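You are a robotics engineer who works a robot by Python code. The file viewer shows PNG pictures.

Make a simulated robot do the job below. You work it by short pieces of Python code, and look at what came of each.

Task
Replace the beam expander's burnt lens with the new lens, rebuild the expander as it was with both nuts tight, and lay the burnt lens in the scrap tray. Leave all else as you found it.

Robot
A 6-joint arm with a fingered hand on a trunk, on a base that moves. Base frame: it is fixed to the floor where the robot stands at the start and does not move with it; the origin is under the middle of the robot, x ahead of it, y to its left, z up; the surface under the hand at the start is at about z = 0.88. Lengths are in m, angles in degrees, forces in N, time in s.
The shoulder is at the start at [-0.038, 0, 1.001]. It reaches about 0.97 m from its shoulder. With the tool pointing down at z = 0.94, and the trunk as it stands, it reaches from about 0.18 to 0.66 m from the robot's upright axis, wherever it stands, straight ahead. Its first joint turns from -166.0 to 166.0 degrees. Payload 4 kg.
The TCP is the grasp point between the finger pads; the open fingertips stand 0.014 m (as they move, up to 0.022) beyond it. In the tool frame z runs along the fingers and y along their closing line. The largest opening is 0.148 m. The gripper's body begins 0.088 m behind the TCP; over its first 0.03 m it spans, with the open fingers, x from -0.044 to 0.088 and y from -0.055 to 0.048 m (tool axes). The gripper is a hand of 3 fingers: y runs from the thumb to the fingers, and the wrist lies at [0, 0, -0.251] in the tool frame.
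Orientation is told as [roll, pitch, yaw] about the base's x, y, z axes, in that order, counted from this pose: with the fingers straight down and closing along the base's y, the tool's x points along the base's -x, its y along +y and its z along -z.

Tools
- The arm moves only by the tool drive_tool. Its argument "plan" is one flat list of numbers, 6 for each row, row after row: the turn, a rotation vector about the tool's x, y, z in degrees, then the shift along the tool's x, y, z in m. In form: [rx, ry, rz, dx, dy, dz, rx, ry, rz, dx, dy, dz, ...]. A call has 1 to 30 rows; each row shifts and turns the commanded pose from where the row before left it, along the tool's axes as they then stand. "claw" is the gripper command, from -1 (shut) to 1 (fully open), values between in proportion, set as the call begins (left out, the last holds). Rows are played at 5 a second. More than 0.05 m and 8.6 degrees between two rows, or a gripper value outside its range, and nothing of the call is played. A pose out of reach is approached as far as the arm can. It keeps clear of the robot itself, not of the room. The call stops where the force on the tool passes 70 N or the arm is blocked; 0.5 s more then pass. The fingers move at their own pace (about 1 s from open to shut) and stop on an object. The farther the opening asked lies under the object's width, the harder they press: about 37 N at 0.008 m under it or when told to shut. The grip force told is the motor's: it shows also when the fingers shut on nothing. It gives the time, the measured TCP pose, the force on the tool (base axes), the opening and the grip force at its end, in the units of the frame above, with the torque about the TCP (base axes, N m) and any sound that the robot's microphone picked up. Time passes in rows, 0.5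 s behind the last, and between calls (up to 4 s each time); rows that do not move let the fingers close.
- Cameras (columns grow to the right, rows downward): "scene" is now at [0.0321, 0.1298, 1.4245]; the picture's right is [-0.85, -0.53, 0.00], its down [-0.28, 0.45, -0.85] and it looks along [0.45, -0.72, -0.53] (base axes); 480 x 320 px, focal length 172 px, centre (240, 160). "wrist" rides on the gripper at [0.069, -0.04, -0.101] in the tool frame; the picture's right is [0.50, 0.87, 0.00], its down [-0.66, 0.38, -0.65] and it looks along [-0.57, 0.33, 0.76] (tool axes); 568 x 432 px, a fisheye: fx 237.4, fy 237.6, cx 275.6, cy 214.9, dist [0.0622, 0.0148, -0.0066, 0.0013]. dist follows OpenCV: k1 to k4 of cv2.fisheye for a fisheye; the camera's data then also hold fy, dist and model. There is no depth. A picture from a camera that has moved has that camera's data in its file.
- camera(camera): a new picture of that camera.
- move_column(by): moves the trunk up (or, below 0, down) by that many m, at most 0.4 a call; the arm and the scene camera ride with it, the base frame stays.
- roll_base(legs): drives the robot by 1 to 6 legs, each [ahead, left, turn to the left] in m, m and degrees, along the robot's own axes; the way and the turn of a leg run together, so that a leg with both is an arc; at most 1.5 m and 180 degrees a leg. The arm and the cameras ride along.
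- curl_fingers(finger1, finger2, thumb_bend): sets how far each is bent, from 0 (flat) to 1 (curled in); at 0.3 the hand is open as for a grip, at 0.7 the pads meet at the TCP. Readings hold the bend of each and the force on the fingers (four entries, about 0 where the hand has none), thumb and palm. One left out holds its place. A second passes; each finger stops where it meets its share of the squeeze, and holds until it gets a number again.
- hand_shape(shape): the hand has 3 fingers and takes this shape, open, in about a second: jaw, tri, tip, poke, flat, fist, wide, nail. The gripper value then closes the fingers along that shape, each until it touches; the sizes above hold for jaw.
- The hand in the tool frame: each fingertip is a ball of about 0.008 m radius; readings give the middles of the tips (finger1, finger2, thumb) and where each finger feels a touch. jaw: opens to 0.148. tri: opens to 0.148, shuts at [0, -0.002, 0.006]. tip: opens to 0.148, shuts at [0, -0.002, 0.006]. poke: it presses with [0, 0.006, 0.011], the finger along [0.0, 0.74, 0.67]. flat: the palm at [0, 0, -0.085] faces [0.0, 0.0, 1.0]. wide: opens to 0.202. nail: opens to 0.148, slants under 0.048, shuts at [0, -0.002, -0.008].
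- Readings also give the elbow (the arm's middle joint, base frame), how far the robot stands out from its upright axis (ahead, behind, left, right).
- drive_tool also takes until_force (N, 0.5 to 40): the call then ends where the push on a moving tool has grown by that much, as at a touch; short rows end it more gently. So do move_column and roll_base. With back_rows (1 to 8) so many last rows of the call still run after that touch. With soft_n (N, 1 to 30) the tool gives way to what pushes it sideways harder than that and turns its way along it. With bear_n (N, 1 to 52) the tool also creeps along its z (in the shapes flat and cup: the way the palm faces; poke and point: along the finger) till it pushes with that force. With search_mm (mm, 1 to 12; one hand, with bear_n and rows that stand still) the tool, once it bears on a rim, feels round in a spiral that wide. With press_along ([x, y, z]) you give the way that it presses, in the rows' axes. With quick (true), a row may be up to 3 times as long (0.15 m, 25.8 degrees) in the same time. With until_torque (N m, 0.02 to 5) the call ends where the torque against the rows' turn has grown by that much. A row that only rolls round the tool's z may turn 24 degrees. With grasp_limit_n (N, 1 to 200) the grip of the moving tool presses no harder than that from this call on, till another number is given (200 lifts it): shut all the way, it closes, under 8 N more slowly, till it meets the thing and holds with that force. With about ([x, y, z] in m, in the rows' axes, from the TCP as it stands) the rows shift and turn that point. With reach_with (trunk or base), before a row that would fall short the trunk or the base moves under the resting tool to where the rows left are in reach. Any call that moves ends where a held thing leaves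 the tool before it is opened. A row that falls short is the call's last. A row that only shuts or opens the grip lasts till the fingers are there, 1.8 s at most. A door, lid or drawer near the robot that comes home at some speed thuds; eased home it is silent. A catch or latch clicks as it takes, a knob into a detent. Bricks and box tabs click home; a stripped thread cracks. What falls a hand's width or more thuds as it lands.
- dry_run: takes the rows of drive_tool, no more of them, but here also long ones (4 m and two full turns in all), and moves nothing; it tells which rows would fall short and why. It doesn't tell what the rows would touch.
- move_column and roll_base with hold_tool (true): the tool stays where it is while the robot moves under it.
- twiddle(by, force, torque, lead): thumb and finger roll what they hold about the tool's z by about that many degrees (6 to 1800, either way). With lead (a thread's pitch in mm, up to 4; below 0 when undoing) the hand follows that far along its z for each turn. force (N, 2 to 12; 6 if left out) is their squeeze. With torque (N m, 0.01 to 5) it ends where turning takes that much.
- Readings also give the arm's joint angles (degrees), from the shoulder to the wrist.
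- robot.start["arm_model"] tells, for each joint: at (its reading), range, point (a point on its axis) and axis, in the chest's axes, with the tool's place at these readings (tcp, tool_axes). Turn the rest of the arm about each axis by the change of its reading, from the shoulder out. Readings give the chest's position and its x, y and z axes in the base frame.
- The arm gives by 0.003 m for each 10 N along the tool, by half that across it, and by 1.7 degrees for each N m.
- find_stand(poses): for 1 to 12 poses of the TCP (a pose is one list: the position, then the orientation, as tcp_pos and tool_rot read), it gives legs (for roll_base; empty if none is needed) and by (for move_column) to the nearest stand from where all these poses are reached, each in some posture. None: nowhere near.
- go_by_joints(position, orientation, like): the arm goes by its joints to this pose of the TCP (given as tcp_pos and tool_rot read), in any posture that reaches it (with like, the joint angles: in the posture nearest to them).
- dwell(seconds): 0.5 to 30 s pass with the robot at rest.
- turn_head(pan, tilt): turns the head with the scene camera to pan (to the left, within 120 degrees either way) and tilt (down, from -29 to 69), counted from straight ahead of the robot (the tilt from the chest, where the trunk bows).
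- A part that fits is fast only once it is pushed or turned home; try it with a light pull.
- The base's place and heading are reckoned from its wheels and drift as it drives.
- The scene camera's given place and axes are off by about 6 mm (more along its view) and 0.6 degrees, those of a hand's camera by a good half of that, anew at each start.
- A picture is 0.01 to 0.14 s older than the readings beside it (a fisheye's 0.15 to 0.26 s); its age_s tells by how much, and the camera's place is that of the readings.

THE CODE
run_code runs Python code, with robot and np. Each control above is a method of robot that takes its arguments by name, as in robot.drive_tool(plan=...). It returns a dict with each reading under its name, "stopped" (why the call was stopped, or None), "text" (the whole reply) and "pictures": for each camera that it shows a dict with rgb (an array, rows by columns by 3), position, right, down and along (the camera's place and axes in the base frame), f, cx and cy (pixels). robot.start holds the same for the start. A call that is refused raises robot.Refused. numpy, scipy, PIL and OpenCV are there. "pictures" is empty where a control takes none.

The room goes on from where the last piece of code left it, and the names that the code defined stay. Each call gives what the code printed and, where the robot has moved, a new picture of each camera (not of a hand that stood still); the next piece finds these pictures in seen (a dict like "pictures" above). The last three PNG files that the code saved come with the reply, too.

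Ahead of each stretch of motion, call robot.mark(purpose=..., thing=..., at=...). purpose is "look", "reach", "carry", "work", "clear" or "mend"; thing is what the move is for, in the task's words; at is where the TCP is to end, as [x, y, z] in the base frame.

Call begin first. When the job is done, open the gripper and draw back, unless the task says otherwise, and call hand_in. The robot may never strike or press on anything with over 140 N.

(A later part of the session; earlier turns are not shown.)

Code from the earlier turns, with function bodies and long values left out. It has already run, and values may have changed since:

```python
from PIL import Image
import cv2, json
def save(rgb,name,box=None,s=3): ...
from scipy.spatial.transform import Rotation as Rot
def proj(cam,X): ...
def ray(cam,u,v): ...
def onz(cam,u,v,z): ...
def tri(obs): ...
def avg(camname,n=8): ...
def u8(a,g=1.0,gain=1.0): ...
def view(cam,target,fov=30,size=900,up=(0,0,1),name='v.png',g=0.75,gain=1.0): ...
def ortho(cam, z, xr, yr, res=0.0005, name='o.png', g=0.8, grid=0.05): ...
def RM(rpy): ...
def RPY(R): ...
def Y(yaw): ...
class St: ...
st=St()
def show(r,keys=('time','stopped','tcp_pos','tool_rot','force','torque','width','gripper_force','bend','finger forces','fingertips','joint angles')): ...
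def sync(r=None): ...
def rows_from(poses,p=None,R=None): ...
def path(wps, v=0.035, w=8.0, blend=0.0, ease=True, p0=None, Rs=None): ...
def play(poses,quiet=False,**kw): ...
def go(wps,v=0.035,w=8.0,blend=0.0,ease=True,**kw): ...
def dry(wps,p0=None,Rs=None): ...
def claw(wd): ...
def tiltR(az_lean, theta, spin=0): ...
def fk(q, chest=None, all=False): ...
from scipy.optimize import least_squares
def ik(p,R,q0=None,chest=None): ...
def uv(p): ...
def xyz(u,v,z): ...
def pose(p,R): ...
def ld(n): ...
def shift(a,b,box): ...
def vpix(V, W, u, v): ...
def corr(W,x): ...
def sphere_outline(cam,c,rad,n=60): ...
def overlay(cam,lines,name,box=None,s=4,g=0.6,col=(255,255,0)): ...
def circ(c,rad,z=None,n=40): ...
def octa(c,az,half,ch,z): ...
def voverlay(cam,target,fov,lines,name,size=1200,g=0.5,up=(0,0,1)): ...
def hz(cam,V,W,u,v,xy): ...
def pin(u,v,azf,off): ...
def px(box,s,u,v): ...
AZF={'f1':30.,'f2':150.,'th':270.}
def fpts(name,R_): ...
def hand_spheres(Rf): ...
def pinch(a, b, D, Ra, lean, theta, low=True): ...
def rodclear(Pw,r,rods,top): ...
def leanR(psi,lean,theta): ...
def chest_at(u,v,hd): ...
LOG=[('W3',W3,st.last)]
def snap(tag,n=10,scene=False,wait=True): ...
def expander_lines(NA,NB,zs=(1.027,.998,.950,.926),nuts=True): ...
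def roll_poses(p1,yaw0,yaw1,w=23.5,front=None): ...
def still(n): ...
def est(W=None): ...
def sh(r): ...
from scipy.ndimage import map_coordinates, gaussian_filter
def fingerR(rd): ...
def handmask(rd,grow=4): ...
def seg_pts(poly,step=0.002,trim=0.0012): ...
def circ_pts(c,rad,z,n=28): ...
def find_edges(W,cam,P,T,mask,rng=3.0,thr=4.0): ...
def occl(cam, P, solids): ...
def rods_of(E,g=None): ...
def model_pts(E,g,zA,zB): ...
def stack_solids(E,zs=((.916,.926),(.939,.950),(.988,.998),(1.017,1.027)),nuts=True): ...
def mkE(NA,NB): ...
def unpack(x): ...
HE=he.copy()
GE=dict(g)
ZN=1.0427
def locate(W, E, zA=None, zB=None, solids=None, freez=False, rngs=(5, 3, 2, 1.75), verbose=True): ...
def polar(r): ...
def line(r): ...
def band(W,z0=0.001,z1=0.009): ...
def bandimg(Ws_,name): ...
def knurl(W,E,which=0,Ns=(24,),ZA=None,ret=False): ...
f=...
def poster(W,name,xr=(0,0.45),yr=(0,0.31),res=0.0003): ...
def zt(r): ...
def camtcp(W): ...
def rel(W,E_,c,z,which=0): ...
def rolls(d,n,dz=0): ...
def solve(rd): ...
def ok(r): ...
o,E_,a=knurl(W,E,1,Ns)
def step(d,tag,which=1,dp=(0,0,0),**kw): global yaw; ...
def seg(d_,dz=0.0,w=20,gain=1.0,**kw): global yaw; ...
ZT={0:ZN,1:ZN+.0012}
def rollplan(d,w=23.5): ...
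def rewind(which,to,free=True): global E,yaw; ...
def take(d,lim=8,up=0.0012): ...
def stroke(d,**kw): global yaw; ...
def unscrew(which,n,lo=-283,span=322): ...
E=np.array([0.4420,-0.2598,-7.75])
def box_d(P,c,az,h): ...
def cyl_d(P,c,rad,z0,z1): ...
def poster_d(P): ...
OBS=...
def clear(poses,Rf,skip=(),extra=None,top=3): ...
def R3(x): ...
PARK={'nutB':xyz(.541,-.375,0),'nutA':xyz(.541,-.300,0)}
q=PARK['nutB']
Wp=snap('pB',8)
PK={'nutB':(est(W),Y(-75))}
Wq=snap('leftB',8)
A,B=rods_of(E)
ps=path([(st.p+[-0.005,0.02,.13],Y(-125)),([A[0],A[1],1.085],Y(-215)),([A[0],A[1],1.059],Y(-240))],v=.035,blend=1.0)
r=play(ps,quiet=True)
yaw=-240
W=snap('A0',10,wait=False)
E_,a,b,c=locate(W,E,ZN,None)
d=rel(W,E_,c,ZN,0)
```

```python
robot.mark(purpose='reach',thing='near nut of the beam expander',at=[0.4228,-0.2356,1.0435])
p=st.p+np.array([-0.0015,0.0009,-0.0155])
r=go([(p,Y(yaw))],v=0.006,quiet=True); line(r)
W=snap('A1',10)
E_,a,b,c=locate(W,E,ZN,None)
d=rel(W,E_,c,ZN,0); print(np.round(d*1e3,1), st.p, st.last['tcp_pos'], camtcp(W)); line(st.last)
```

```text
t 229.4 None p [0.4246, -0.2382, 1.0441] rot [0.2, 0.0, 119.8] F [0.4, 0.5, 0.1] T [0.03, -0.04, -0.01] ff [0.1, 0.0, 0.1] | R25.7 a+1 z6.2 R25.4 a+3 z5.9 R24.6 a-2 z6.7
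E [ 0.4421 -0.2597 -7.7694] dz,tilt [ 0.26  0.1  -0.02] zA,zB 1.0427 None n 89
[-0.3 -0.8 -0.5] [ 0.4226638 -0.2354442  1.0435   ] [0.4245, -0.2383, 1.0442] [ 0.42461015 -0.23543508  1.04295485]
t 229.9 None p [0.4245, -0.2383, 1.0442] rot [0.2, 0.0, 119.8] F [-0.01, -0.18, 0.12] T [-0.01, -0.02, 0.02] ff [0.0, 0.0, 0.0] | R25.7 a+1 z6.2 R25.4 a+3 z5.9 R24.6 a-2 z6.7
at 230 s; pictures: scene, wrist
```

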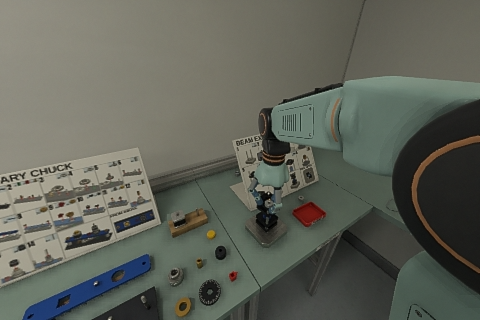

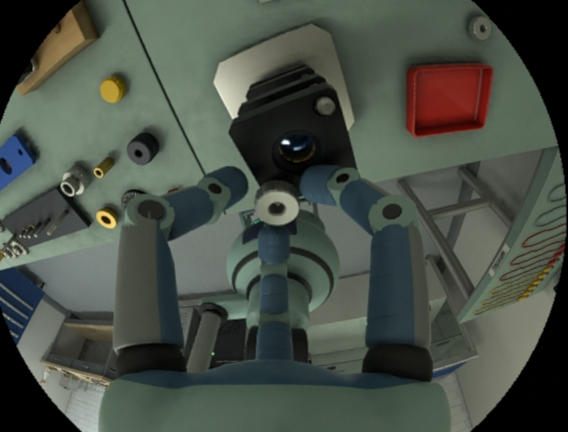

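```python
robot.mark(purpose='work',thing='near nut of the beam expander',at=[0.4235,-0.2365,1.0435])
r=play(still(3),quiet=True,claw=claw(0.014),grasp_limit_n=12); line(r)
Ns=(24,)
W=snap('A2',10); line(st.last); o,E_,a=knurl(W,E,0,Ns); print(f(o),np.round(E_,4),a); solve(st.last)
```

```text
t 231.3 None p [0.4245, -0.2385, 1.0438] rot [0.2, 0.0, 119.8] F [-0.06, -0.62, 0.05] T [-0.01, -0.05, 0.02] ff [7.6, 6.6, 6.2] | R19.7 a-0 z5.4 R18.0 a+0 z4.6 R18.4 a+1 z5.5
t 231.8 None p [0.4245, -0.2385, 1.0438] rot [0.2, 0.0, 119.8] F [-0.52, -1.08, -0.23] T [-0.02, -0.01, 0.03] ff [7.6, 6.6, 6.2] | R19.7 a-0 z5.4 R18.0 a+0 z4.6 R18.4 a+1 z5.5
Traceback (most recent call last):
  File "code79", line 4, in <module>
    W=snap('A2',10); line(st.last); o,E_,a=knurl(W,E,0,Ns); print(f(o),np.round(E_,4),a); solve(st.last)
                                                                  ~^^^
  File "code41", line 15, in <lambda>
    f=lambda o:' '.join('%4.1f@%5.1f'%(abs(z),np.degrees(np.angle(z))/24%15) for z in o[:,3])
                                                                                      ~^^^^^
IndexError: index 3 is out of bounds for axis 1 with size 1
at 232 s; pictures: scene, wrist
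```

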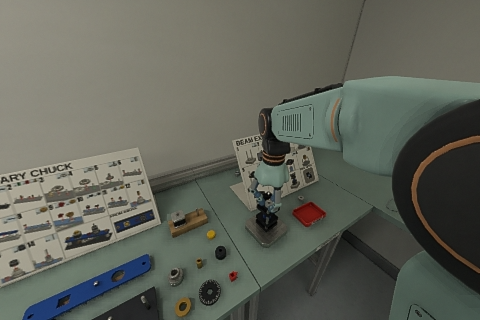

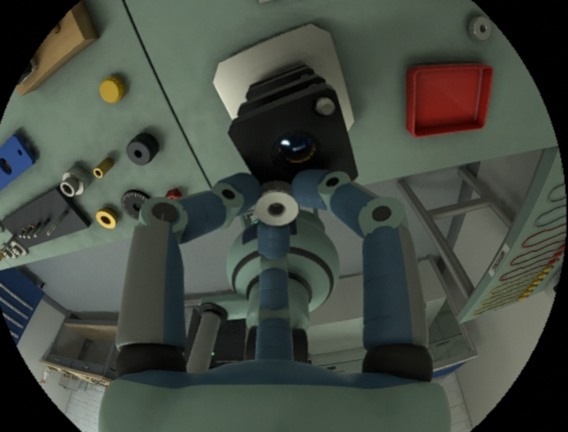

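```python
f=lambda o:' '.join('%4.1f@%5.1f'%(abs(z),np.degrees(np.angle(z))/24%15) for z in o[:,0])
def knurl(W,E,which=0,Ns=(24,),ZA=None,ret=False):
    E_,a,b,c=locate(W,E,ZA or ZN,None,freez=(True,False),rngs=(6,3,2,1.75),verbose=False); ctr=rods_of(E_)[which]; top=(a,b)[which]
    az=np.degrees(np.arctan2(*(c['position'][:2]-ctr)[::-1])); t=az+np.arange(-42,42,0.5); out=[]
    def prof(z0,z1):
        Tt,Z=np.meshgrid(np.radians(t),np.linspace(top+z0,top+z1,12)); X=np.stack([ctr[0]+.0125*np.cos(Tt),ctr[1]+.0125*np.sin(Tt),Z],-1)
        m=proj(c,X); im=map_coordinates(W['rgb'].mean(2),[m[...,1],m[...,0]],order=3).mean(0); return im-gaussian_filter(im,14)
    for z0,z1 in((.001,-.001),(-.002,-.008),(-.009,-.0115)):
        d=prof(z0,z1)*np.hanning(len(t))
        out.append([(d*np.exp(1j*N*np.radians(t-E_[2]))).sum()/len(t)*4 for N in Ns])
    return np.array(out),E_,a
print(f(knurl(W,E,0)[0]))
r,W=step(16,'sA',0)
if r['torque'][2]>-0.3 and ok(r): r,W=step(6,'sA',0)
```

```text
4.3@ 10.0  0.8@  8.0  1.8@ 10.3
t 233.6 None p [0.4241, -0.2387, 1.0441] rot [0.3, 0.0, 135.9] F [-0.88, 0.55, 0.3] T [-0.01, 0.01, -0.05] ff [7.2, 6.5, 6.6] | R19.2 a+0 z6.0 R18.0 a+0 z4.6 R18.4 a+1 z5.5
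    yaw -224 phase  4.7@ 11.5  1.2@ 14.1  1.2@ 11.5 [ 0.442  -0.2611 -7.4731]
t 234.9 None p [0.4244, -0.2386, 1.0441] rot [0.1, -0.1, 142.0] F [-2.74, -0.91, 0.85] T [-0.01, 0.03, -0.06] ff [10.7, 9.6, 8.4] | R19.5 a+2 z6.6 R18.0 a+0 z4.6 R16.4 a+3 z5.4
    yaw -218 phase  4.8@  2.3  1.1@  4.2  2.4@  1.3 [ 0.4426 -0.2604 -7.2568]
at 235 s; pictures: scene, wrist
```

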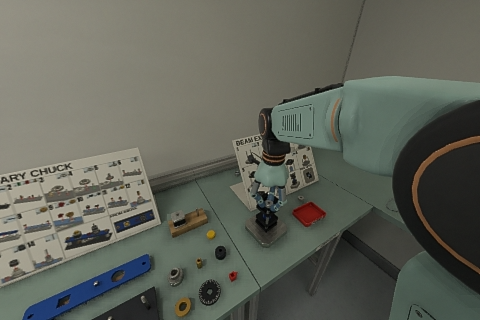

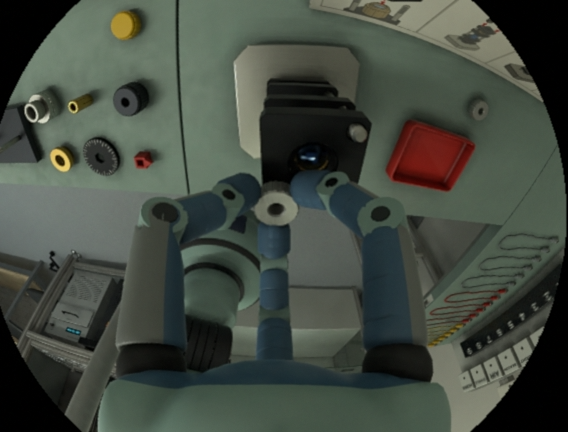

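```python
r=seg(70,dz=0.0003,grasp_limit_n=9)
if ok(r):
    r=stroke(39-yaw,bear_n=2,press_along=[0,0,-1])
ZT[0]=ZN+0.00125*279/360
print(yaw,ZT)
```

```text
yaw -148 z 1.0438 t 236.3 None p [0.4236, -0.2376, 1.0439] rot [-0.1, -0.2, -147.7] F [-3.4, -2.2, -0.1] T [-0.04, 0.0, -0.05] ff [7.2, 7.8, 7.2] | R17.8 a-1 z5.1 R18.0 a+0 z4.6 R18.0 a-0 z5.2
t 238.5 None p [0.4246, -0.238, 1.0458] rot [-0.1, 0.3, 39.1] F [0.5, -1.7, -0.7] T [-0.05, 0.0, -0.06] ff [7.6, 6.0, 7.8] | R18.2 a-9 z4.8 R18.1 a+2 z4.8 R18.8 a+1 z4.7
39 {0: 1.04366875, 1: 1.0483000000000005}
at 239 s; pictures: scene, wrist
```

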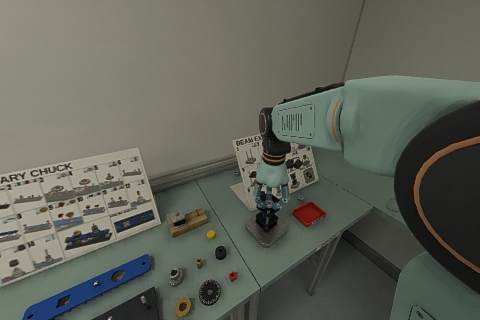

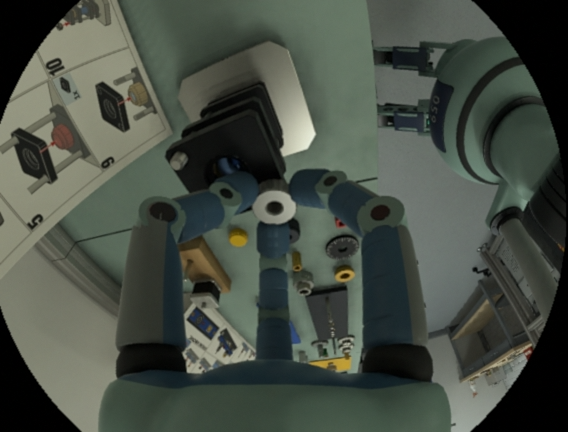

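```python
ZT[1]=None
print(unscrew(0,2))
```

```text
rewound: E [ 0.4415 -0.26   -7.8409] z assumed 1.0437 seen 1.0454 d [ 0.4 -0.8 -3.3] tcp [0.4225, -0.2374, 1.0477] ff 0.1
t 244.7 None p [0.4253, -0.2367, 1.0457] rot [0.2, 0.1, 77.1] F [0.52, -0.08, 0.15] T [0.02, 0.02, -0.01] ff [5.0, 4.5, 5.8] | R18.8 a+2 z5.1 R20.1 a+2 z4.8 R17.5 a+1 z4.7
t 248.2 None p [0.4246, -0.2377, 1.0475] rot [0.1, 0.0, 39.4] F [-0.5, -2.5, -2.9] T [-0.03, 0.01, -0.01] ff [6.9, 5.4, 7.9] | R18.4 a+0 z5.0 R19.4 a-1 z5.2 R18.2 a+1 z5.8
   rise 1.8
rewound: E [ 0.4409 -0.2609 -7.6811] z assumed 1.0448 seen 1.0458 d [-0.9 -0.8 -2. ] tcp [0.4239, -0.2361, 1.0475] ff 0.0
t 254.6 None p [0.4243, -0.2388, 1.0461] rot [0.4, -0.3, 77.2] F [-0.2, -0.39, -0.13] T [-0.02, -0.01, 0.02] ff [5.2, 3.9, 4.2] | R19.9 a+1 z5.2 R17.7 a+2 z4.8 R18.3 a-2 z6.4
t 258.1 None p [0.4245, -0.2377, 1.0473] rot [0.3, 0.1, 39.2] F [1.5, -1.1, -0.8] T [-0.04, 0.04, -0.04] ff [4.5, 4.4, 5.2] | R18.9 a-2 z5.3 R17.7 a+2 z4.8 R19.1 a+1 z6.0
   rise 1.2
off?
at 258 s; pictures: scene, wrist
```

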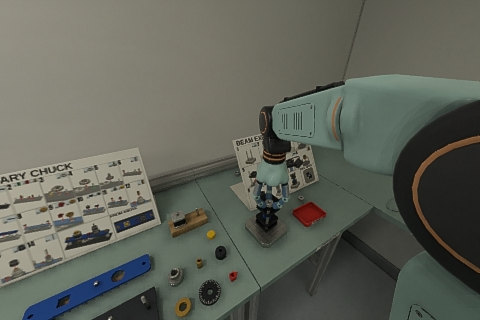

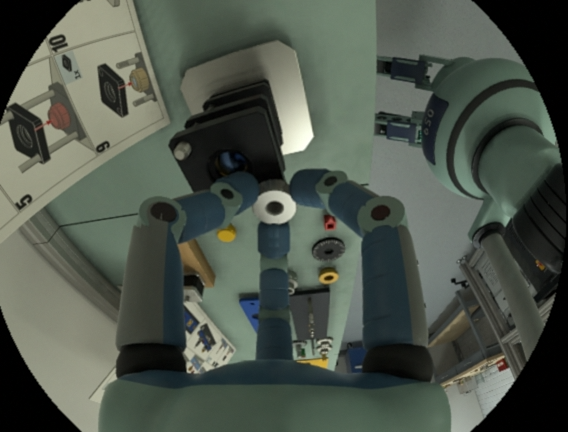

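```python
def unscrew(which,n,lo=-283,span=322):
    for i in range(n):
        d=rewind(which,lo); r=take(d)
        if not ok(r): return 'bad'
        z0=r['tcp_pos'][2]
        r=stroke(span,bear_n=2,press_along=[0,0,-1]); ZT[which]+=0.0011; dz=r['tcp_pos'][2]-z0; print('   rise %.1f'%(dz*1e3))
        if dz>0.0035: return 'off?'
        if not ok(r): return 'bad'
    return 'on'
print(unscrew(0,2))
```

```text
rewound: E [ 0.442  -0.2603 -7.7856] z assumed 1.0459 seen 1.0476 d [-0.2 -0.6 -2.7] tcp [0.4239, -0.2377, 1.0488] ff 0.1
t 264.1 None p [0.4233, -0.2376, 1.0473] rot [0.3, -0.1, 77.2] F [-0.01, 0.28, 0.34] T [-0.01, -0.01, -0.02] ff [5.8, 5.3, 5.2] | R18.3 a+1 z4.6 R18.4 a+1 z4.6 R19.3 a+0 z4.4
t 267.6 None p [0.4241, -0.2382, 1.0485] rot [0.3, 0.4, 39.2] F [-0.4, 0.9, -1.6] T [0.02, -0.01, -0.04] ff [6.6, 5.7, 6.1] | R18.4 a+1 z6.2 R18.8 a+1 z6.1 R19.3 a+0 z4.4
   rise 1.2
rewound: E [ 0.4424 -0.2608 -7.5264] z assumed 1.0470 seen 1.0489 d [-0.4 -0.6 -2.4] tcp [0.4244, -0.2379, 1.05] ff 0.1
t 274.0 None p [0.4246, -0.2375, 1.0483] rot [0.4, -0.1, 77.1] F [-0.14, 0.06, 0.23] T [0.01, 0.01, 0.01] ff [6.4, 6.3, 5.8] | R18.4 a+0 z5.3 R18.0 a-0 z5.2 R18.8 a-1 z4.9
t 277.5 None p [0.4243, -0.2386, 1.055] rot [0.2, 0.2, 39.1] F [-0.3, 0.7, -0.6] T [-0.01, 0.03, -0.01] ff [6.0, 6.1, 6.6] | R18.4 a+0 z5.3 R18.0 a-0 z5.2 R18.8 a-1 z4.9
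   rise 6.7
off?
at 277 s; pictures: scene, wrist
```

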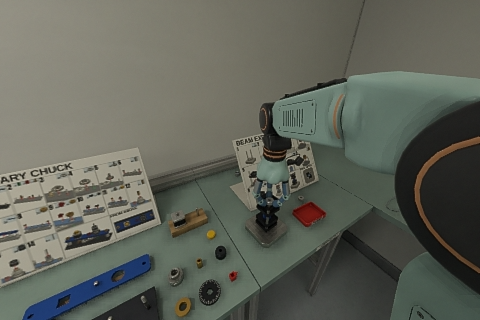

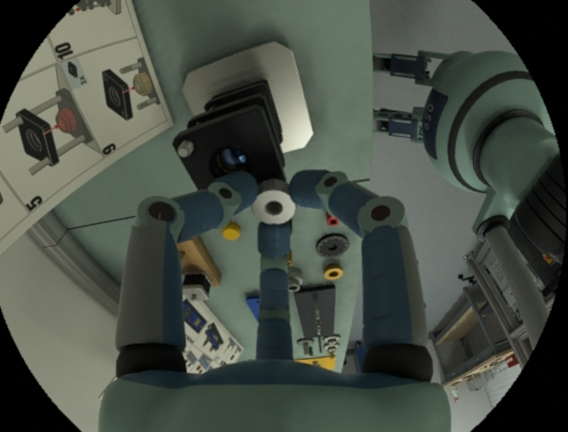

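```python
pk=PARK['nutA'].copy()
wps=[(st.p+[0,0,0.022],Y(39)),([0.44,-0.36,1.07],Y(-15)),([pk[0],pk[1],0.96],Y(-68)),([pk[0],pk[1],0.915],Y(-75))]
ps=path(wps,v=0.035,w=8,blend=0.8)
print(len(ps)); clear(ps[4:],dict(f1=.0185,f2=.0185,th=.0185) if 'th' in AZF else {k:.0185 for k in AZF},top=5); print(list(OBS),AZF)
robot.mark(purpose='carry',thing='near nut of the beam expander',at=[pk[0],pk[1],0.896])
r=play(ps); yaw=-75
W=snap('pA',8)
```

```text
17
clearance: [('tray', 12.0, 12, 'th'), ('table', 18.0, 12, 'f1'), ('rodB', 24.3, 0, 'f2'), ('stack', 31.3, 0, 'f2'), ('poster', 32.4, 12, 'f2')]
['table', 'poster', 'tray', 'base', 'rodA', 'rodB', 'stack', 'nutA', 'rail', 'wall', 'motor'] {'f1': 30.0, 'f2': 150.0, 'th': 270.0}
time=281.2 | stopped=None | tcp_pos=[0.4476, -0.4246, 0.9145] | tool_rot=[-0.2, 0.2, -74.5] | force=[-0.8, 0.9, 0.7] | torque=[-0.01, -0.01, 0.04] | width=0.0241 | gripper_force=5.8 | bend=[0.64, 0.65, 0.63] | finger forces=[3.9, 4.2, 0.1, 0.0, 4.9, 0.1] | fingertips=[[0.0171, 0.0092, 0.0064], [-0.0155, 0.0091, 0.0052], [-0.0002, -0.0188, 0.0049]] | joint angles=[33.2, 22.3, 0.0, 86.8, 7.0, 61.9, -66.3]
   >> ['touch: [[0.012, 0.0057, 0.0055], [-0.0108, 0.0057, 0.0053], [0.0004, -0.0129, 0.0052]]', "joints allow a turn about the tool's z of: [230.0, -100.0]"]
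   cmd-meas mm [ 0.3 -2.1  0.5] deg [-0.14 -0.25 -0.5 ]
at 282 s; pictures: scene, wrist
```

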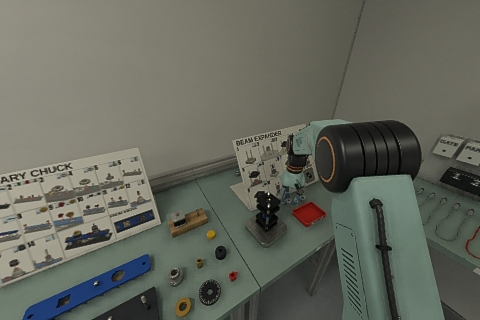

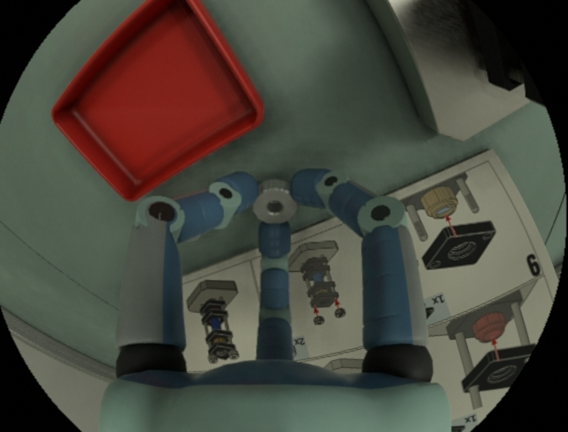

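```python
r=play([(st.p+[0,0,-0.012],st.R),(st.p+[0,0,-0.016],st.R),(st.p+[0,0,-0.019],st.R),(st.p+[0,0,-0.0215],st.R)],until_force=2.0)
W=snap('pA2',6); line(st.last)
```

```text
time=283.5 | stopped=stopped in row 4: the force on the tool changed by as much as was asked; the commanded pose now lies on the row's line, as far along as the tool got | tcp_pos=[0.4483, -0.4241, 0.8972] | tool_rot=[0.0, 0.2, -75.1] | force=[0.0, 0.1, 1.1] | torque=[-0.02, 0.04, 0.02] | width=0.0245 | gripper_force=7.8 | bend=[0.65, 0.64, 0.63] | finger forces=[5.2, 5.4, 0.1, 0.0, 5.7, 0.0] | fingertips=[[0.0154, 0.0097, 0.0048], [-0.0166, 0.0091, 0.0048], [-0.0002, -0.0188, 0.0049]] | joint angles=[33.0, 23.4, 0.0, 88.1, 7.1, 59.4, -66.1]
   >> ['touch: [[0.0111, 0.0065, 0.0042], [-0.0116, 0.0046, 0.0053], [0.0006, -0.0134, 0.0054]]', "joints allow a turn about the tool's z of: [230.0, -100.0]", "stopped in row 4: the force on the tool changed by as much as was asked; the commanded pose now lies on the row's line, as far along as the tool got"]
   cmd-meas mm [0. 0. 0.] deg [0. 0. 0.]
t 284.0 None p [0.4482, -0.4241, 0.8974] rot [0.0, 0.2, -75.1] F [-0.32, -0.78, 0.69] T [-0.02, -0.03, 0.03] ff [3.7, 4.0, 5.1] | R18.3 a+0 z5.9 R19.1 a+2 z5.8 R18.8 a-1 z4.9
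at 284 s; pictures: scene, wrist
```

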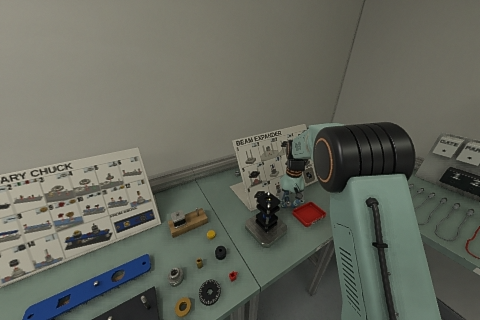

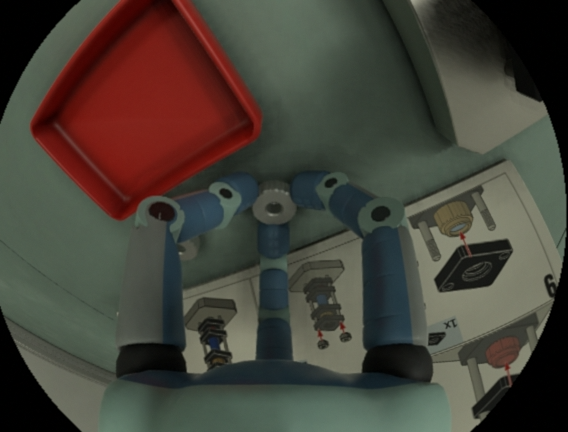

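```python
PK['nutA']=(np.array(st.last['tcp_pos']),Y(-75)); PK['nutA_cam']=camtcp(W)
OBS.pop('nutA',None)
def bendR(R): return float(np.interp(R,[0.008,0.019,0.026,0.0385,0.082],[0.7,0.64,0.6,0.54,0.3]))
def Rz(a): return Rot.from_euler('z',a,degrees=True).as_matrix()
def grip(Ep,ztip,Rf=0.02,theta=0,s=0.0):
    R=Rz(Ep[2])@leanR(-90,90,theta)
    c=np.r_[Ep[0],Ep[1],ztip]+Rz(Ep[2])@np.array([0,s,0])
    return c-R@np.array([0,0.5*Rf-0.0345,0.006]),R
pg,Rg=grip(E,1.0245); print(E,pg,RPY(Rg))
robot.mark(purpose='clear',thing='near nut of the beam expander',at=list(st.p+[0,0,0.04]))
r=play(still(2),quiet=True,claw=claw(0.036)); line(r)
hov=pg+[0,0,0.034]
wps=[(st.p+[0,0,0.04],Y(-75)),([0.452,-0.385,1.06],Y(-85)),(hov,Rg)]
ps=path(wps,v=0.035,w=8,blend=0.8); print(len(ps)); clear(ps[2:],{k:.026 for k in AZF},top=5)
robot.mark(purpose='reach',thing='top plate of the beam expander',at=list(pg))
r=play(ps)
r=robot.curl_fingers(finger1=bendR(0.029),finger2=bendR(0.029),thumb_bend=bendR(0.065)); st.last=r; line(r); print(r['bend'])
W=snap('P4h',10); line(st.last)
```

```text
[ 0.44187908 -0.26039022 -7.68960035] [ 0.46615876 -0.26366847  1.0305    ] [  0.           0.         -97.68960035]
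t 285.1 None p [0.4483, -0.4241, 0.8971] rot [0.0, 0.2, -75.1] F [-0.06, -0.1, 0.05] T [-0.02, -0.03, 0.01] ff [0.1, 0.0, 0.0] | R25.1 a+1 z5.6 R26.5 a+1 z5.7 R26.4 a+1 z5.3
10
clearance: [('rodB', 15.1, 5, 'f1'), ('stack', 21.9, 5, 'f1'), ('rodA', 24.5, 7, 'th'), ('tray', 59.0, 0, 'th'), ('poster', 63.1, 0, 'f2')]
time=287.6 | stopped=None | tcp_pos=[0.4647, -0.2651, 1.0649] | tool_rot=[0.0, 0.0, -97.6] | force=[-0.9, -0.4, -0.7] | torque=[0.01, 0.01, -0.04] | width=0.0377 | gripper_force=0.1 | bend=[0.6, 0.6, 0.6] | finger forces=[0.1, 0.1, 0.1, 0.1, 0.0, 0.0] | fingertips=[[0.0216, 0.0128, 0.0056], [-0.0231, 0.0129, 0.0057], [0.0005, -0.0264, 0.0053]] | joint angles=[18.1, 1.8, 0.0, 90.7, 3.5, 76.9, -25.9]
   >> ["joints allow a turn about the tool's z of: [190.0, -140.0]"]
   cmd-meas mm [ 1.5  1.4 -0.4] deg [ 0.    0.   -0.09]
t 288.9 None p [0.4649, -0.2652, 1.0648] rot [0.0, -0.1, -97.5] F [-0.13, -0.1, -0.13] T [0.01, 0.01, -0.06] ff [0.0, 0.0, 0.0] | R29.9 a-0 z6.0 R29.9 a+1 z5.8 R57.7 a-0 z7.8
[0.58, 0.58, 0.45]
t 289.4 None p [0.4649, -0.2652, 1.0648] rot [0.0, -0.1, -97.5] F [-0.34, -0.5, 0.09] T [0.0, -0.02, -0.03] ff [0.0, 0.0, 0.0] | R29.9 a-0 z6.0 R29.9 a+1 z5.8 R67.4 a+0 z6.7
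at 289 s; pictures: scene, wrist
```

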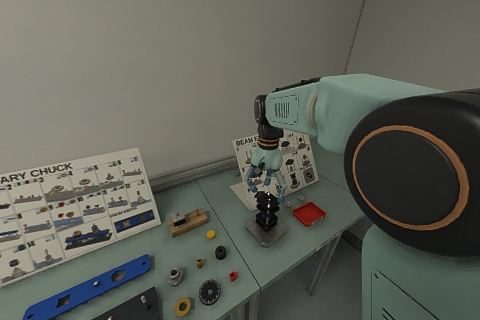

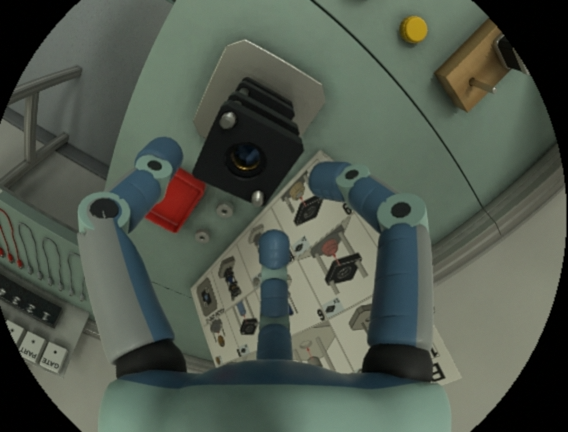

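```python
E_,a,b,c=locate(W,E,None,None,solids=stack_solids(E,nuts=False))
def sq(Ep,z,h=0.028):
    return (np.array([[h,h,0],[-h,h,0],[-h,-h,0],[h,-h,0],[h,h,0]])@Rz(Ep[2]).T)+np.r_[Ep[0],Ep[1],z]
def cir(ctr,z,r_,n=40):
    t=np.linspace(0,2*np.pi,n+1); return np.c_[ctr[0]+r_*np.cos(t),ctr[1]+r_*np.sin(t),np.full(n+1,z)]
A_,B_=rods_of(E_)
V=voverlay(c,np.r_[E_[:2],1.0],50,[sq(E_,1.027),(sq(E_,1.017),(255,0,0)),sq(E_,.997),(sq(E_,.987),(255,0,0)),sq(E_,.948),sq(E_,.924),(cir(A_,1.027,.004),(0,255,0)),(cir(B_,1.027,.004),(0,255,0))],'a.png',size=1100,g=0.45)
V=voverlay(c,np.r_[E_[:2],1.0],50,[],'b.png',size=1100,g=0.4)
```

```text
E [ 0.4425 -0.2594 -7.4433] dz,tilt [ 0.14  0.   -0.01] zA,zB None None n 72
at 289 s; pictures: a.png, b.png
```

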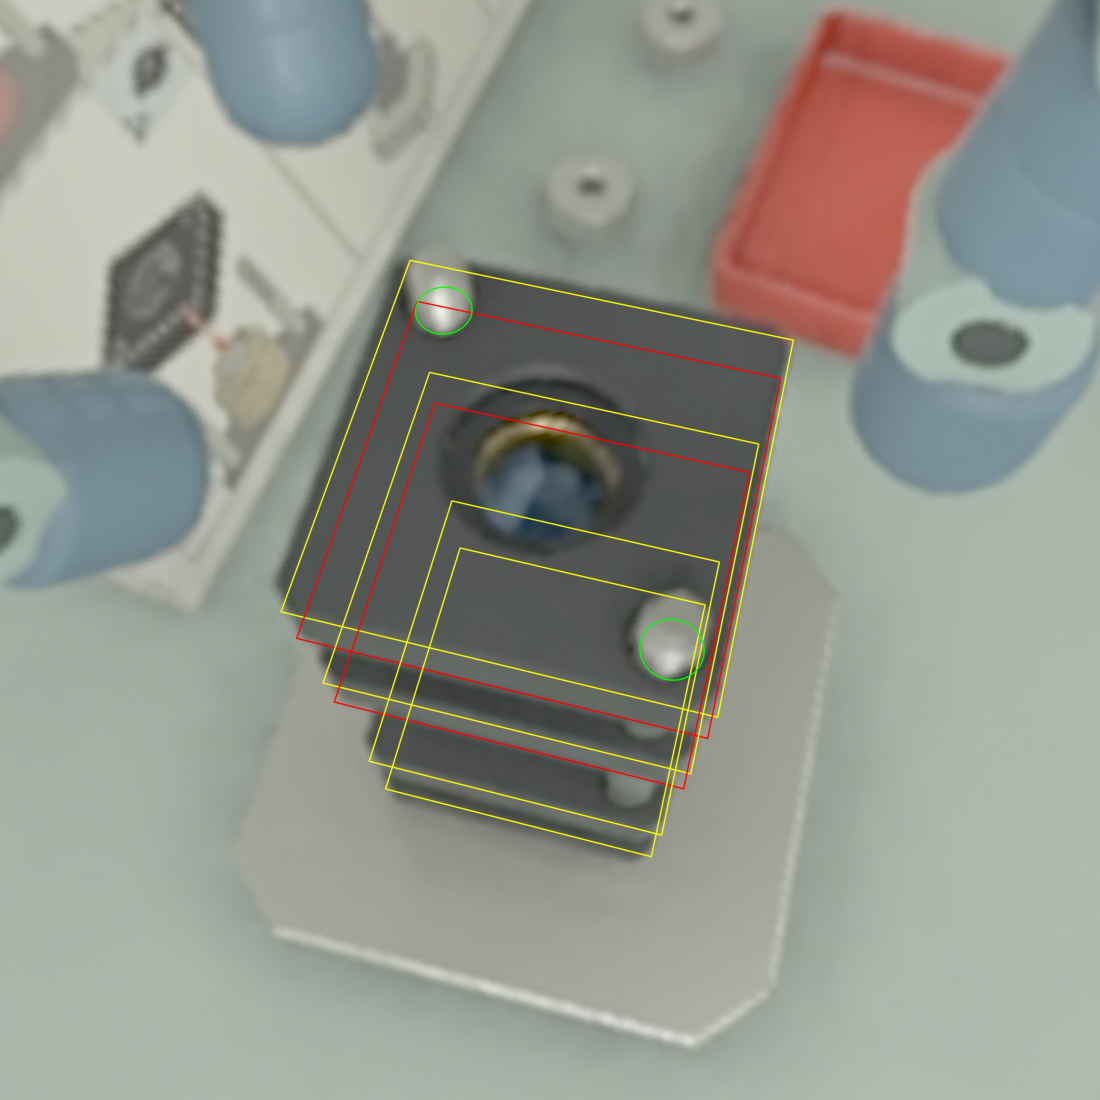

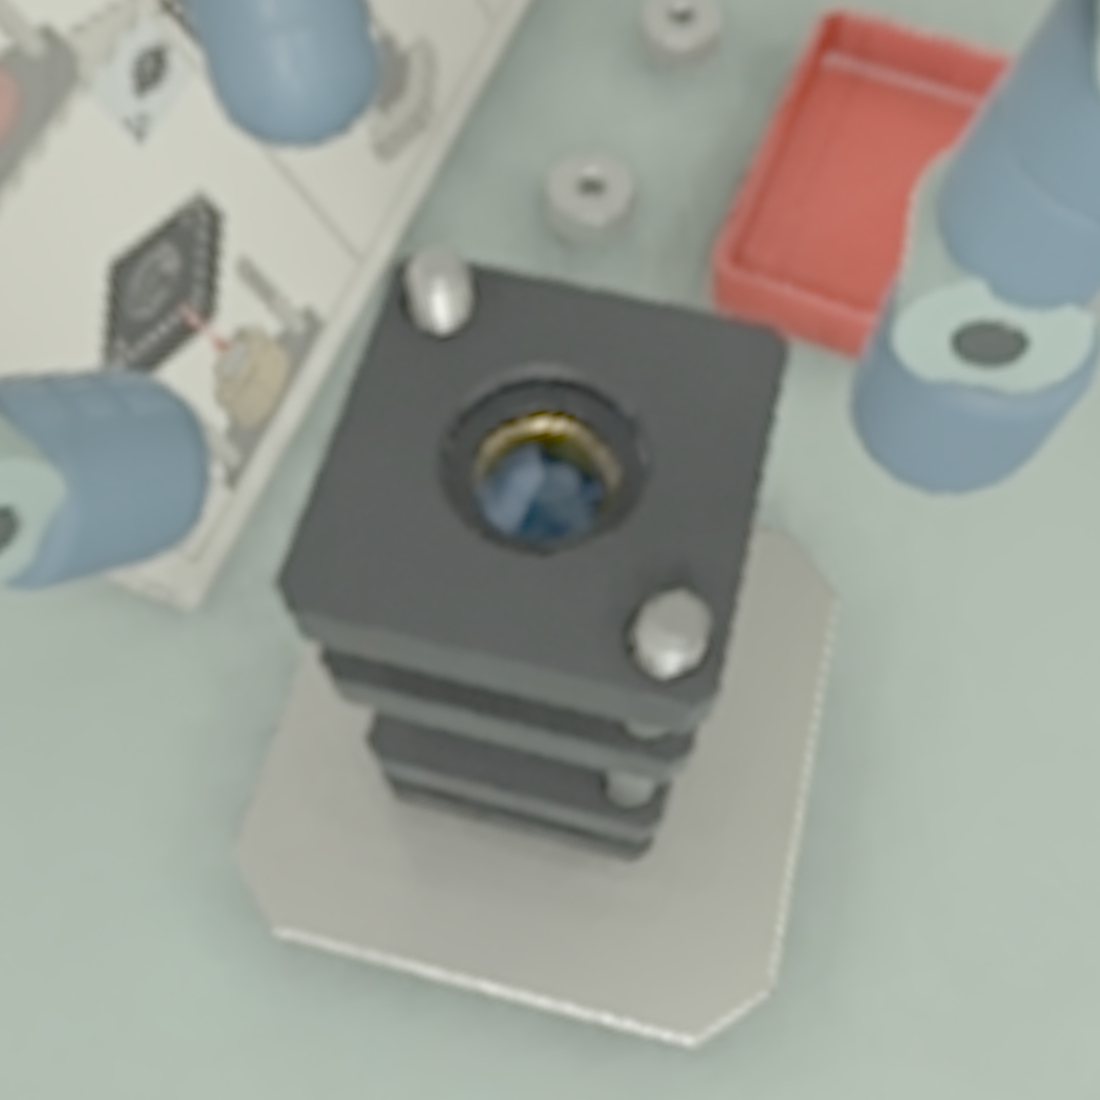

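```python
def plate_edges(Ep,h,ch,zt_,t_,n=14):
    P=[];T=[];tg=[]
    for z,nm in((zt_,'t'),(zt_-t_,'b')):
        o=octa(Ep[:2],Ep[2],h,ch,z)
        for k in(1,3,5,7):
            a,b=o[k],o[k+1]
            for s_ in np.linspace(.08,.92,n): P.append(a+(b-a)*s_); T.append((b-a)/np.linalg.norm(b-a)); tg.append(nm+str(k))
    return np.array(P),np.array(T),np.array(tg)
def vis(c,P,Ep,zs,t_,h,extra=()):
    # ray-march toward the camera through slightly shrunk plates and the rods
    A,B=rods_of(Ep); d=c['position']-P; L=np.linalg.norm(d,axis=1)[:,None]; d/=L; o=np.zeros(len(P),bool); M=Rz(Ep[2])
    for s_ in np.arange(0.0015,0.2,0.001):
        Q=P+d*s_; q=(Q-np.r_[Ep[:2],0])@M; inb=np.abs(q[:,:2]).max(1)
        for z in zs: o|=(inb<h+(0.001 if s_>0.012 else -0.0003))&(Q[:,2]<z+(0.001 if s_>0.012 else -0.0003))&(Q[:,2]>z-t_-(0.001 if s_>0.012 else -0.0003))
        for R_ in(A,B): o|=(np.hypot(*(Q[:,:2]-R_).T)<0.0055)&(Q[:,2]<1.039)
        o|=(np.hypot(*q[:,:2].T)<0.015)&(Q[:,2]<max(zs,default=0))
        for ctr,rr,z0,z1 in extra: o|=(np.hypot(*(Q[:,:2]-ctr).T)<rr)&(Q[:,2]>z0)&(Q[:,2]<z1)
    return ~o
pics=[l for l in LOG if l[2]['time']>225 and l[0] in('A0','A1','A2','sA','rw','P4h')]+[l for l in LOG if l[0] in('B5','B6')]
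data=[]
for tag,Wp,rd in pics:
    nutA=tag!='P4h'
    E_,a,b,c=locate(Wp,E,None,None,verbose=False); A_,B_=rods_of(E_)
    ex=([(A_,.014,1.025,1.052)] if nutA else [])+([(B_,.014,1.025,1.058)] if tag[0]=='B' else [])
    data.append((tag,Wp,E_,c,ex,handmask(Wp['rd'])))
x=np.array([28.5,11,924,948,997,1027.])
for rng in(3,2,1.5):
    obs=[]
    for tag,Wp,E_,c,ex,mk in data:
        for i in range(4):
            P,T,tg=plate_edges(E_,x[0]/1e3,.003,x[2+i]/1e3,x[1]/1e3); v=vis(c,P,E_,x[2:]/1e3,x[1]/1e3,x[0]/1e3,ex)
            q,n=find_edges(Wp,c,P,T,mk,rng if i>1 else min(rng,2),thr=3); k=v&~np.isnan(q[:,0]); obs.append((E_,c,i,k,q[k],n[k]))
    def res(x):
        e=np.concatenate([((proj(c,plate_edges(E_,x[0]/1e3,.003,x[2+i]/1e3,x[1]/1e3)[0][k])-q)*n).sum(1) for E_,c,i,k,q,n in obs if k.any()])
        return e
    s=least_squares(res,x,loss='cauchy',f_scale=.4); x=s.x; print(np.round(x,2),len(s.fun),np.median(np.abs(s.fun)),np.round(np.sqrt(np.diag(np.linalg.inv(s.jac.T@s.jac)))*.5,2))
tag,Wp,E_,c,ex,mk=[d for d in data if d[0]=='P4h'][0]
voverlay(c,np.r_[E_[:2],1.0],45,[octa(E_[:2],E_[2],x[0]/1e3,.003,z/1e3) for z in x[2:]]+[(octa(E_[:2],E_[2],x[0]/1e3,.003,(z-x[1])/1e3),(255,0,0)) for z in x[2:]],'a.png',size=1100,g=0.4)
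```

```text
[  28.42   11.78  923.89  946.42  996.59 1028.73] 1523 0.5521350020574998 [0.03 0.17 0.33 0.25 0.21 0.11]
[  28.4    12.16  924.01  946.47  996.13 1028.87] 1519 0.46869880725511665 [0.03 0.17 0.33 0.25 0.21 0.11]
[  28.36   12.28  923.83  946.23  995.72 1028.77] 1395 0.36040213235087926 [0.03 0.17 0.31 0.25 0.22 0.11]
at 289 s; pictures: a.png
```

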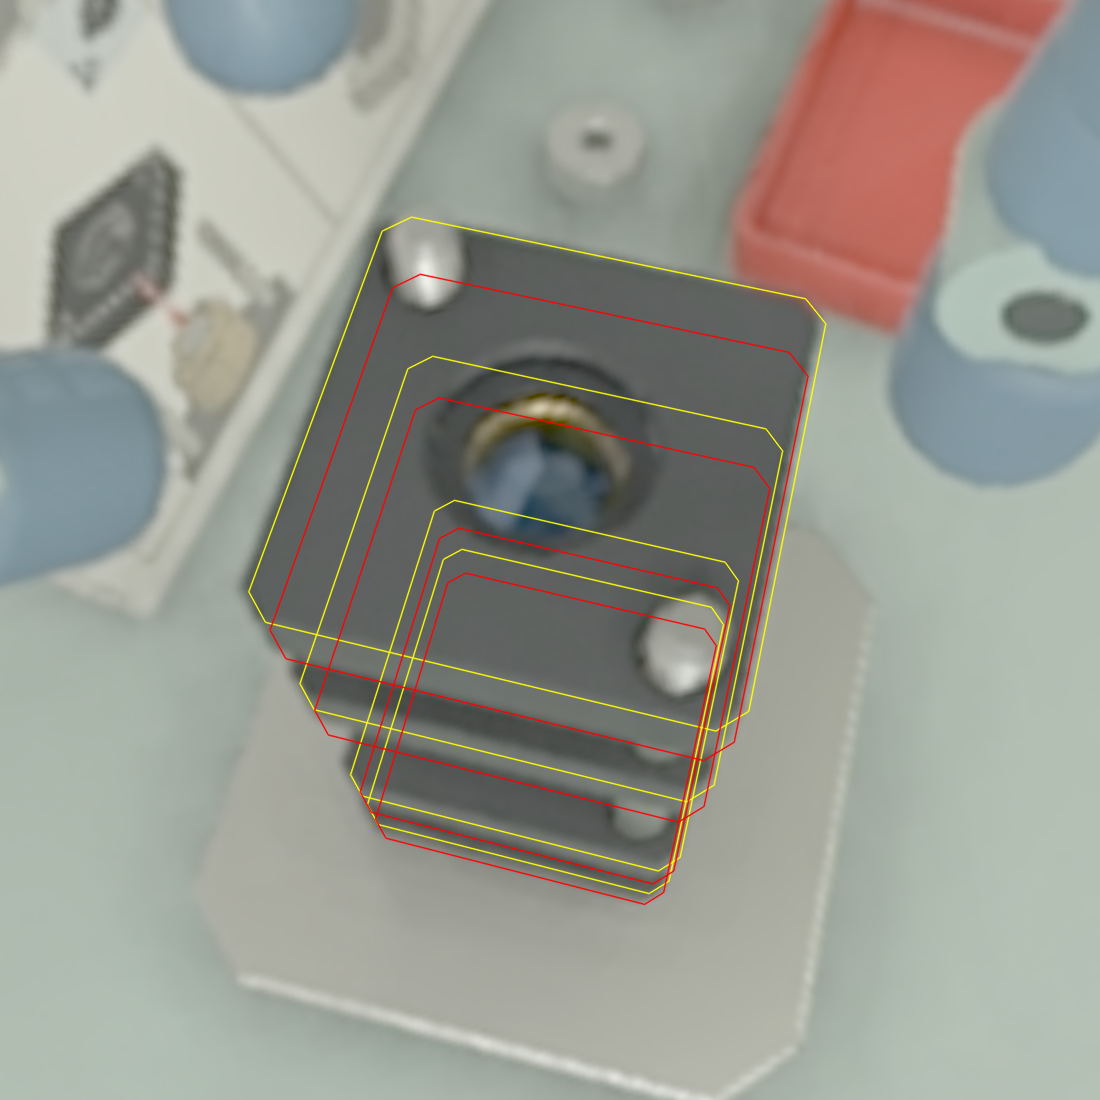

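```python
PH,PT=0.0284,0.012; PZ={1:0.9238,2:0.9462,3:0.9957,4:1.0288}
def grip(Ep,ztip,Rf=0.02,theta=0,s=0.0):
    R=Rz(Ep[2])@leanR(-90,90,theta)
    c=np.r_[Ep[0],Ep[1],ztip]+Rz(Ep[2])@np.array([0,s,0])
    return c-R@np.array([0,0.5*Rf-PH-0.0065,0.006]),R
def tcpW(W,c): return camtcp(W)+(c['position']-corr(W,HE)['position'])
W=[l for l in LOG if l[0]=='P4h'][-1][1]
E_,a,b,c=locate(W,E,None,None,solids=stack_solids(E,nuts=False))
E=0.6*E+0.4*E_
pg,Rg=grip(E_,PZ[4]-0.004); d=pg-tcpW(W,c); print(np.round(d*1e3,1),E)
Rg=grip(E,0)[1]
r=go([(st.p+d,Rg)],v=0.012)
W=snap('P4g',10); line(st.last)
E_,a,b,c=locate(W,E,None,None,solids=stack_solids(E,nuts=False)); print(np.round((grip(E_,PZ[4]-0.004)[0]-tcpW(W,c))*1e3,1))
```

```text
E [ 0.4425 -0.2594 -7.4433] dz,tilt [ 0.14  0.   -0.01] zA,zB None None n 72
[  1.4   1.1 -33.2] [ 0.44212609 -0.2599847  -7.59106847]
time=290.5 | stopped=None | tcp_pos=[0.4658, -0.2634, 1.0308] | tool_rot=[-0.1, -0.1, -97.5] | force=[0.5, 0.3, -0.2] | torque=[0.0, 0.01, 0.02] | width=0.072 | gripper_force=0.2 | bend=[0.58, 0.58, 0.41] | finger forces=[0.1, 0.0, 0.1, 0.1, 0.0, 0.0] | fingertips=[[0.0259, 0.0149, 0.006], [-0.026, 0.0147, 0.0058], [0.0004, -0.0682, 0.0055]] | joint angles=[17.6, 2.7, 0.0, 95.2, 3.4, 71.4, -25.7]
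   >> ["joints allow a turn about the tool's z of: [190.0, -140.0]"]
   cmd-meas mm [1.8 0.8 0.5] deg [ 0.09 -0.11 -0.09]
t 291.0 None p [0.4656, -0.2634, 1.0311] rot [0.0, -0.1, -97.5] F [0.16, -0.27, -0.12] T [-0.01, -0.05, 0.0] ff [0.0, 0.1, 0.1] | R29.9 a-0 z6.0 R29.9 a+1 z5.8 R68.2 a+0 z5.5
E [ 0.4417 -0.2619 -7.6191] dz,tilt [-0.38  0.02 -0.  ] zA,zB None None n 68
[ 1.2 -0.5  0.3]
at 291 s; pictures: scene, wrist
```

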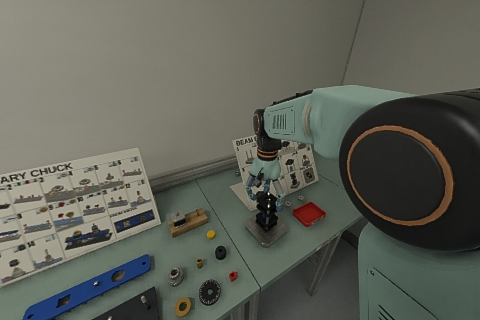

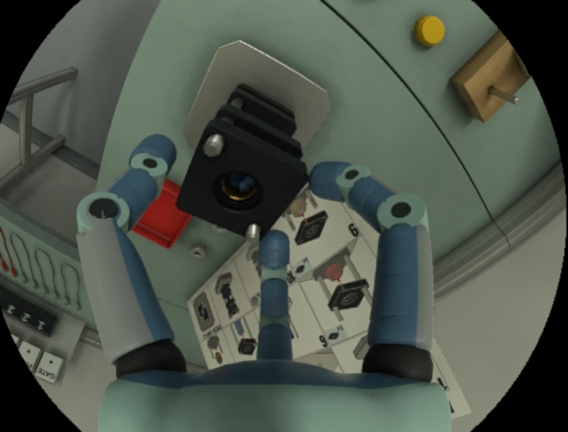

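```python
r=robot.curl_fingers(finger1=bendR(0.016),finger2=bendR(0.016),thumb_bend=bendR(0.052)); st.last=r; line(r); print(r['bend'],r.get('touch'))
W=snap('P4c',10); line(st.last); print(st.last['text'])
```

```text
t 292.3 None p [0.4638, -0.264, 1.0316] rot [0.0, -0.1, -97.5] F [-1.02, 0.28, 0.05] T [-0.01, -0.01, 0.03] ff [1.7, 2.0, 7.2] | R25.7 a+2 z7.9 R26.3 a-1 z8.0 R56.5 a+0 z5.3
[0.59, 0.6, 0.45] [[0.0226, 0.0084, 0.0079], [-0.0223, 0.007, 0.0078], [0.0002, -0.0495, 0.006]]
t 292.8 None p [0.4635, -0.264, 1.0318] rot [-0.1, -0.1, -97.5] F [-3.88, 0.69, 0.63] T [-0.03, 0.01, 0.02] ff [2.0, 2.0, 8.1] | R27.0 a+1 z8.4 R26.3 a-1 z8.0 R56.5 a+0 z5.3
time: 292.8
tcp_pos: [0.4635, -0.264, 1.0318]
tool_rot: [-0.1, -0.1, -97.5]
force: [-3.9, 0.8, 0.7]
mean force: [-3.88, 0.69, 0.63]
torque: [-0.03, 0.01, 0.02]
width: 0.0584
gripper_force: 5.8
shape: fingers
bend: [0.59, 0.59, 0.45]
finger forces: [2.0, 2.0, 0.1, 0.1, 8.1, 0.1]
fingertips: [[0.0232, 0.0139, 0.0084], [-0.0225, 0.0137, 0.008], [0.0001, -0.0565, 0.0053]]
touch: [[0.0237, 0.0075, 0.0084], [-0.0228, 0.0079, 0.0078], [-0.0001, -0.0502, 0.0056]]
joint angles: [17.7, 2.5, 0.0, 95.4, 3.4, 71.5, -25.8]
elbow: [0.1781, -0.0787, 1.3587]
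trunk travel left (down, up): [-0.15, 0.167]
robot x, y, heading: [0.0995, -0.0429, -14.7]
stands out: [0.458, 0.316, 0.366, 0.26]
chest position: [0.0348, -0.0243, 1.0073]
chest axes: [[0.9477, -0.2521, -0.1956], [0.2571, 0.9664, 0.0001], [0.189, -0.0503, 0.9807]]
head pan, tilt: [-30.0, 30.1]
at 293 s; pictures: scene, wrist
```

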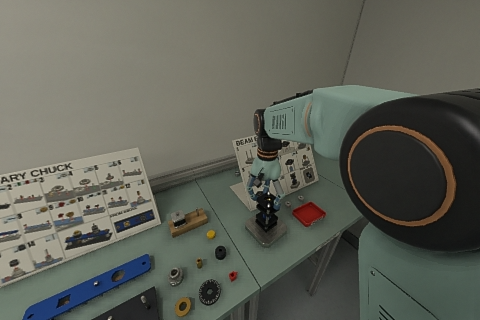

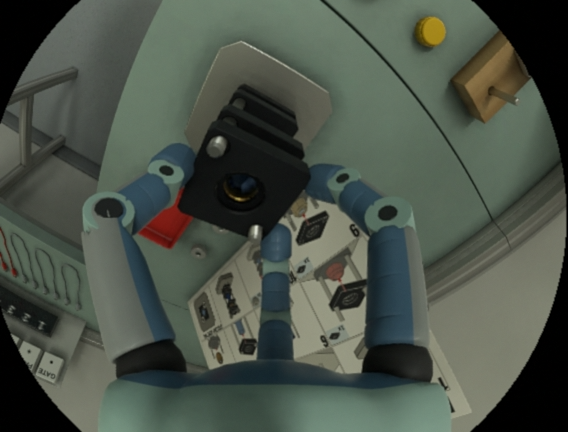

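```python
ex=Rz(E[2])@np.array([1.,0,0]); ey=Rz(E[2])@np.array([0,1.,0])
GR={4:dict(cmd=(st.p.copy(),st.R.copy()),rd=st.last,W=W)}
robot.mark(purpose='carry',thing='top plate of the beam expander',at=list(xyz(.42,-.47,0.895)))
r=play([(st.p-ex*0.0015+[0,0,0.001],st.R),(st.p-ex*0.002+[0,0,0.004],st.R)],quiet=True,until_force=6); line(r)
W=snap('P4l',8); line(st.last); print(st.last['touch'])
```

```text
t 293.7 None p [0.4629, -0.2631, 1.0332] rot [-0.1, -0.1, -97.6] F [-3.8, 0.6, -1.8] T [0.02, -0.02, 0.01] ff [2.5, 1.9, 7.8] | R27.3 a+3 z8.6 R27.7 a-5 z7.8 R54.5 a+0 z6.1
t 294.2 None p [0.4629, -0.2631, 1.0332] rot [-0.1, -0.1, -97.6] F [-3.54, 0.33, -2.26] T [0.01, -0.02, 0.0] ff [2.5, 1.9, 7.9] | R27.3 a+3 z8.6 R27.7 a-5 z7.8 R54.5 a+0 z6.1
[[0.0232, 0.0071, 0.0077], [-0.0214, 0.0088, 0.0085], [0.0001, -0.0501, 0.0057]]
at 294 s; pictures: scene, wrist
```

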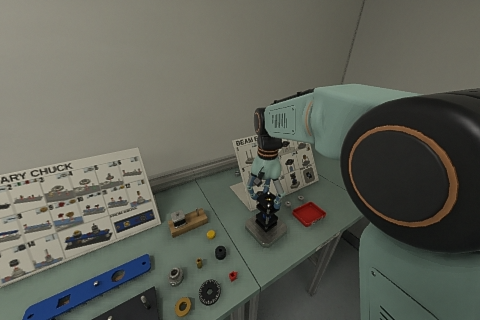

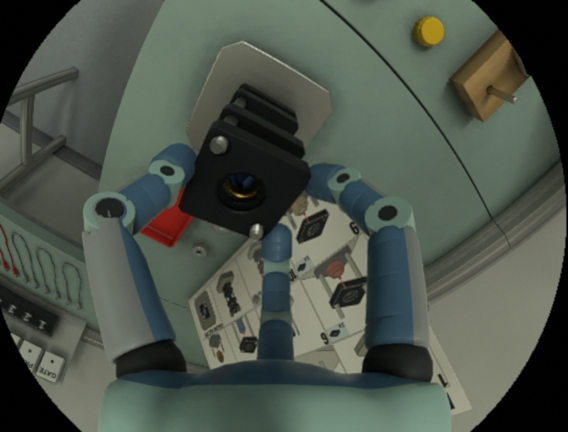

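```python
r=play([(st.p+[0,0,0.002],st.R),(st.p+[0,0,0.004],st.R),(st.p+[0,0,0.004],st.R)],quiet=True,grasp_limit_n=15); line(r)
W=snap('P4l',8); line(st.last); print(st.last['touch'],st.last['bend'],st.last['gripper_force'],st.last['shape'])
```

```text
t 295.0 None p [0.4628, -0.2648, 1.0378] rot [-0.1, -0.1, -97.6] F [-3.2, -0.2, -2.0] T [0.01, -0.03, -0.02] ff [2.6, 1.9, 7.8] | R27.3 a+3 z8.6 R27.7 a-5 z7.8 R54.5 a+0 z6.1
t 295.5 None p [0.4628, -0.2648, 1.0378] rot [-0.1, -0.1, -97.6] F [-3.32, 0.53, -1.61] T [-0.03, -0.04, -0.04] ff [2.4, 1.9, 8.0] | R27.3 a+3 z8.6 R27.7 a-5 z7.8 R54.5 a+0 z6.1
[[0.0226, 0.0088, 0.0077], [-0.0216, 0.0085, 0.0077], [-0.0005, -0.05, 0.0056]] [0.59, 0.59, 0.45] 6.7 fingers
at 295 s; pictures: scene, wrist
```

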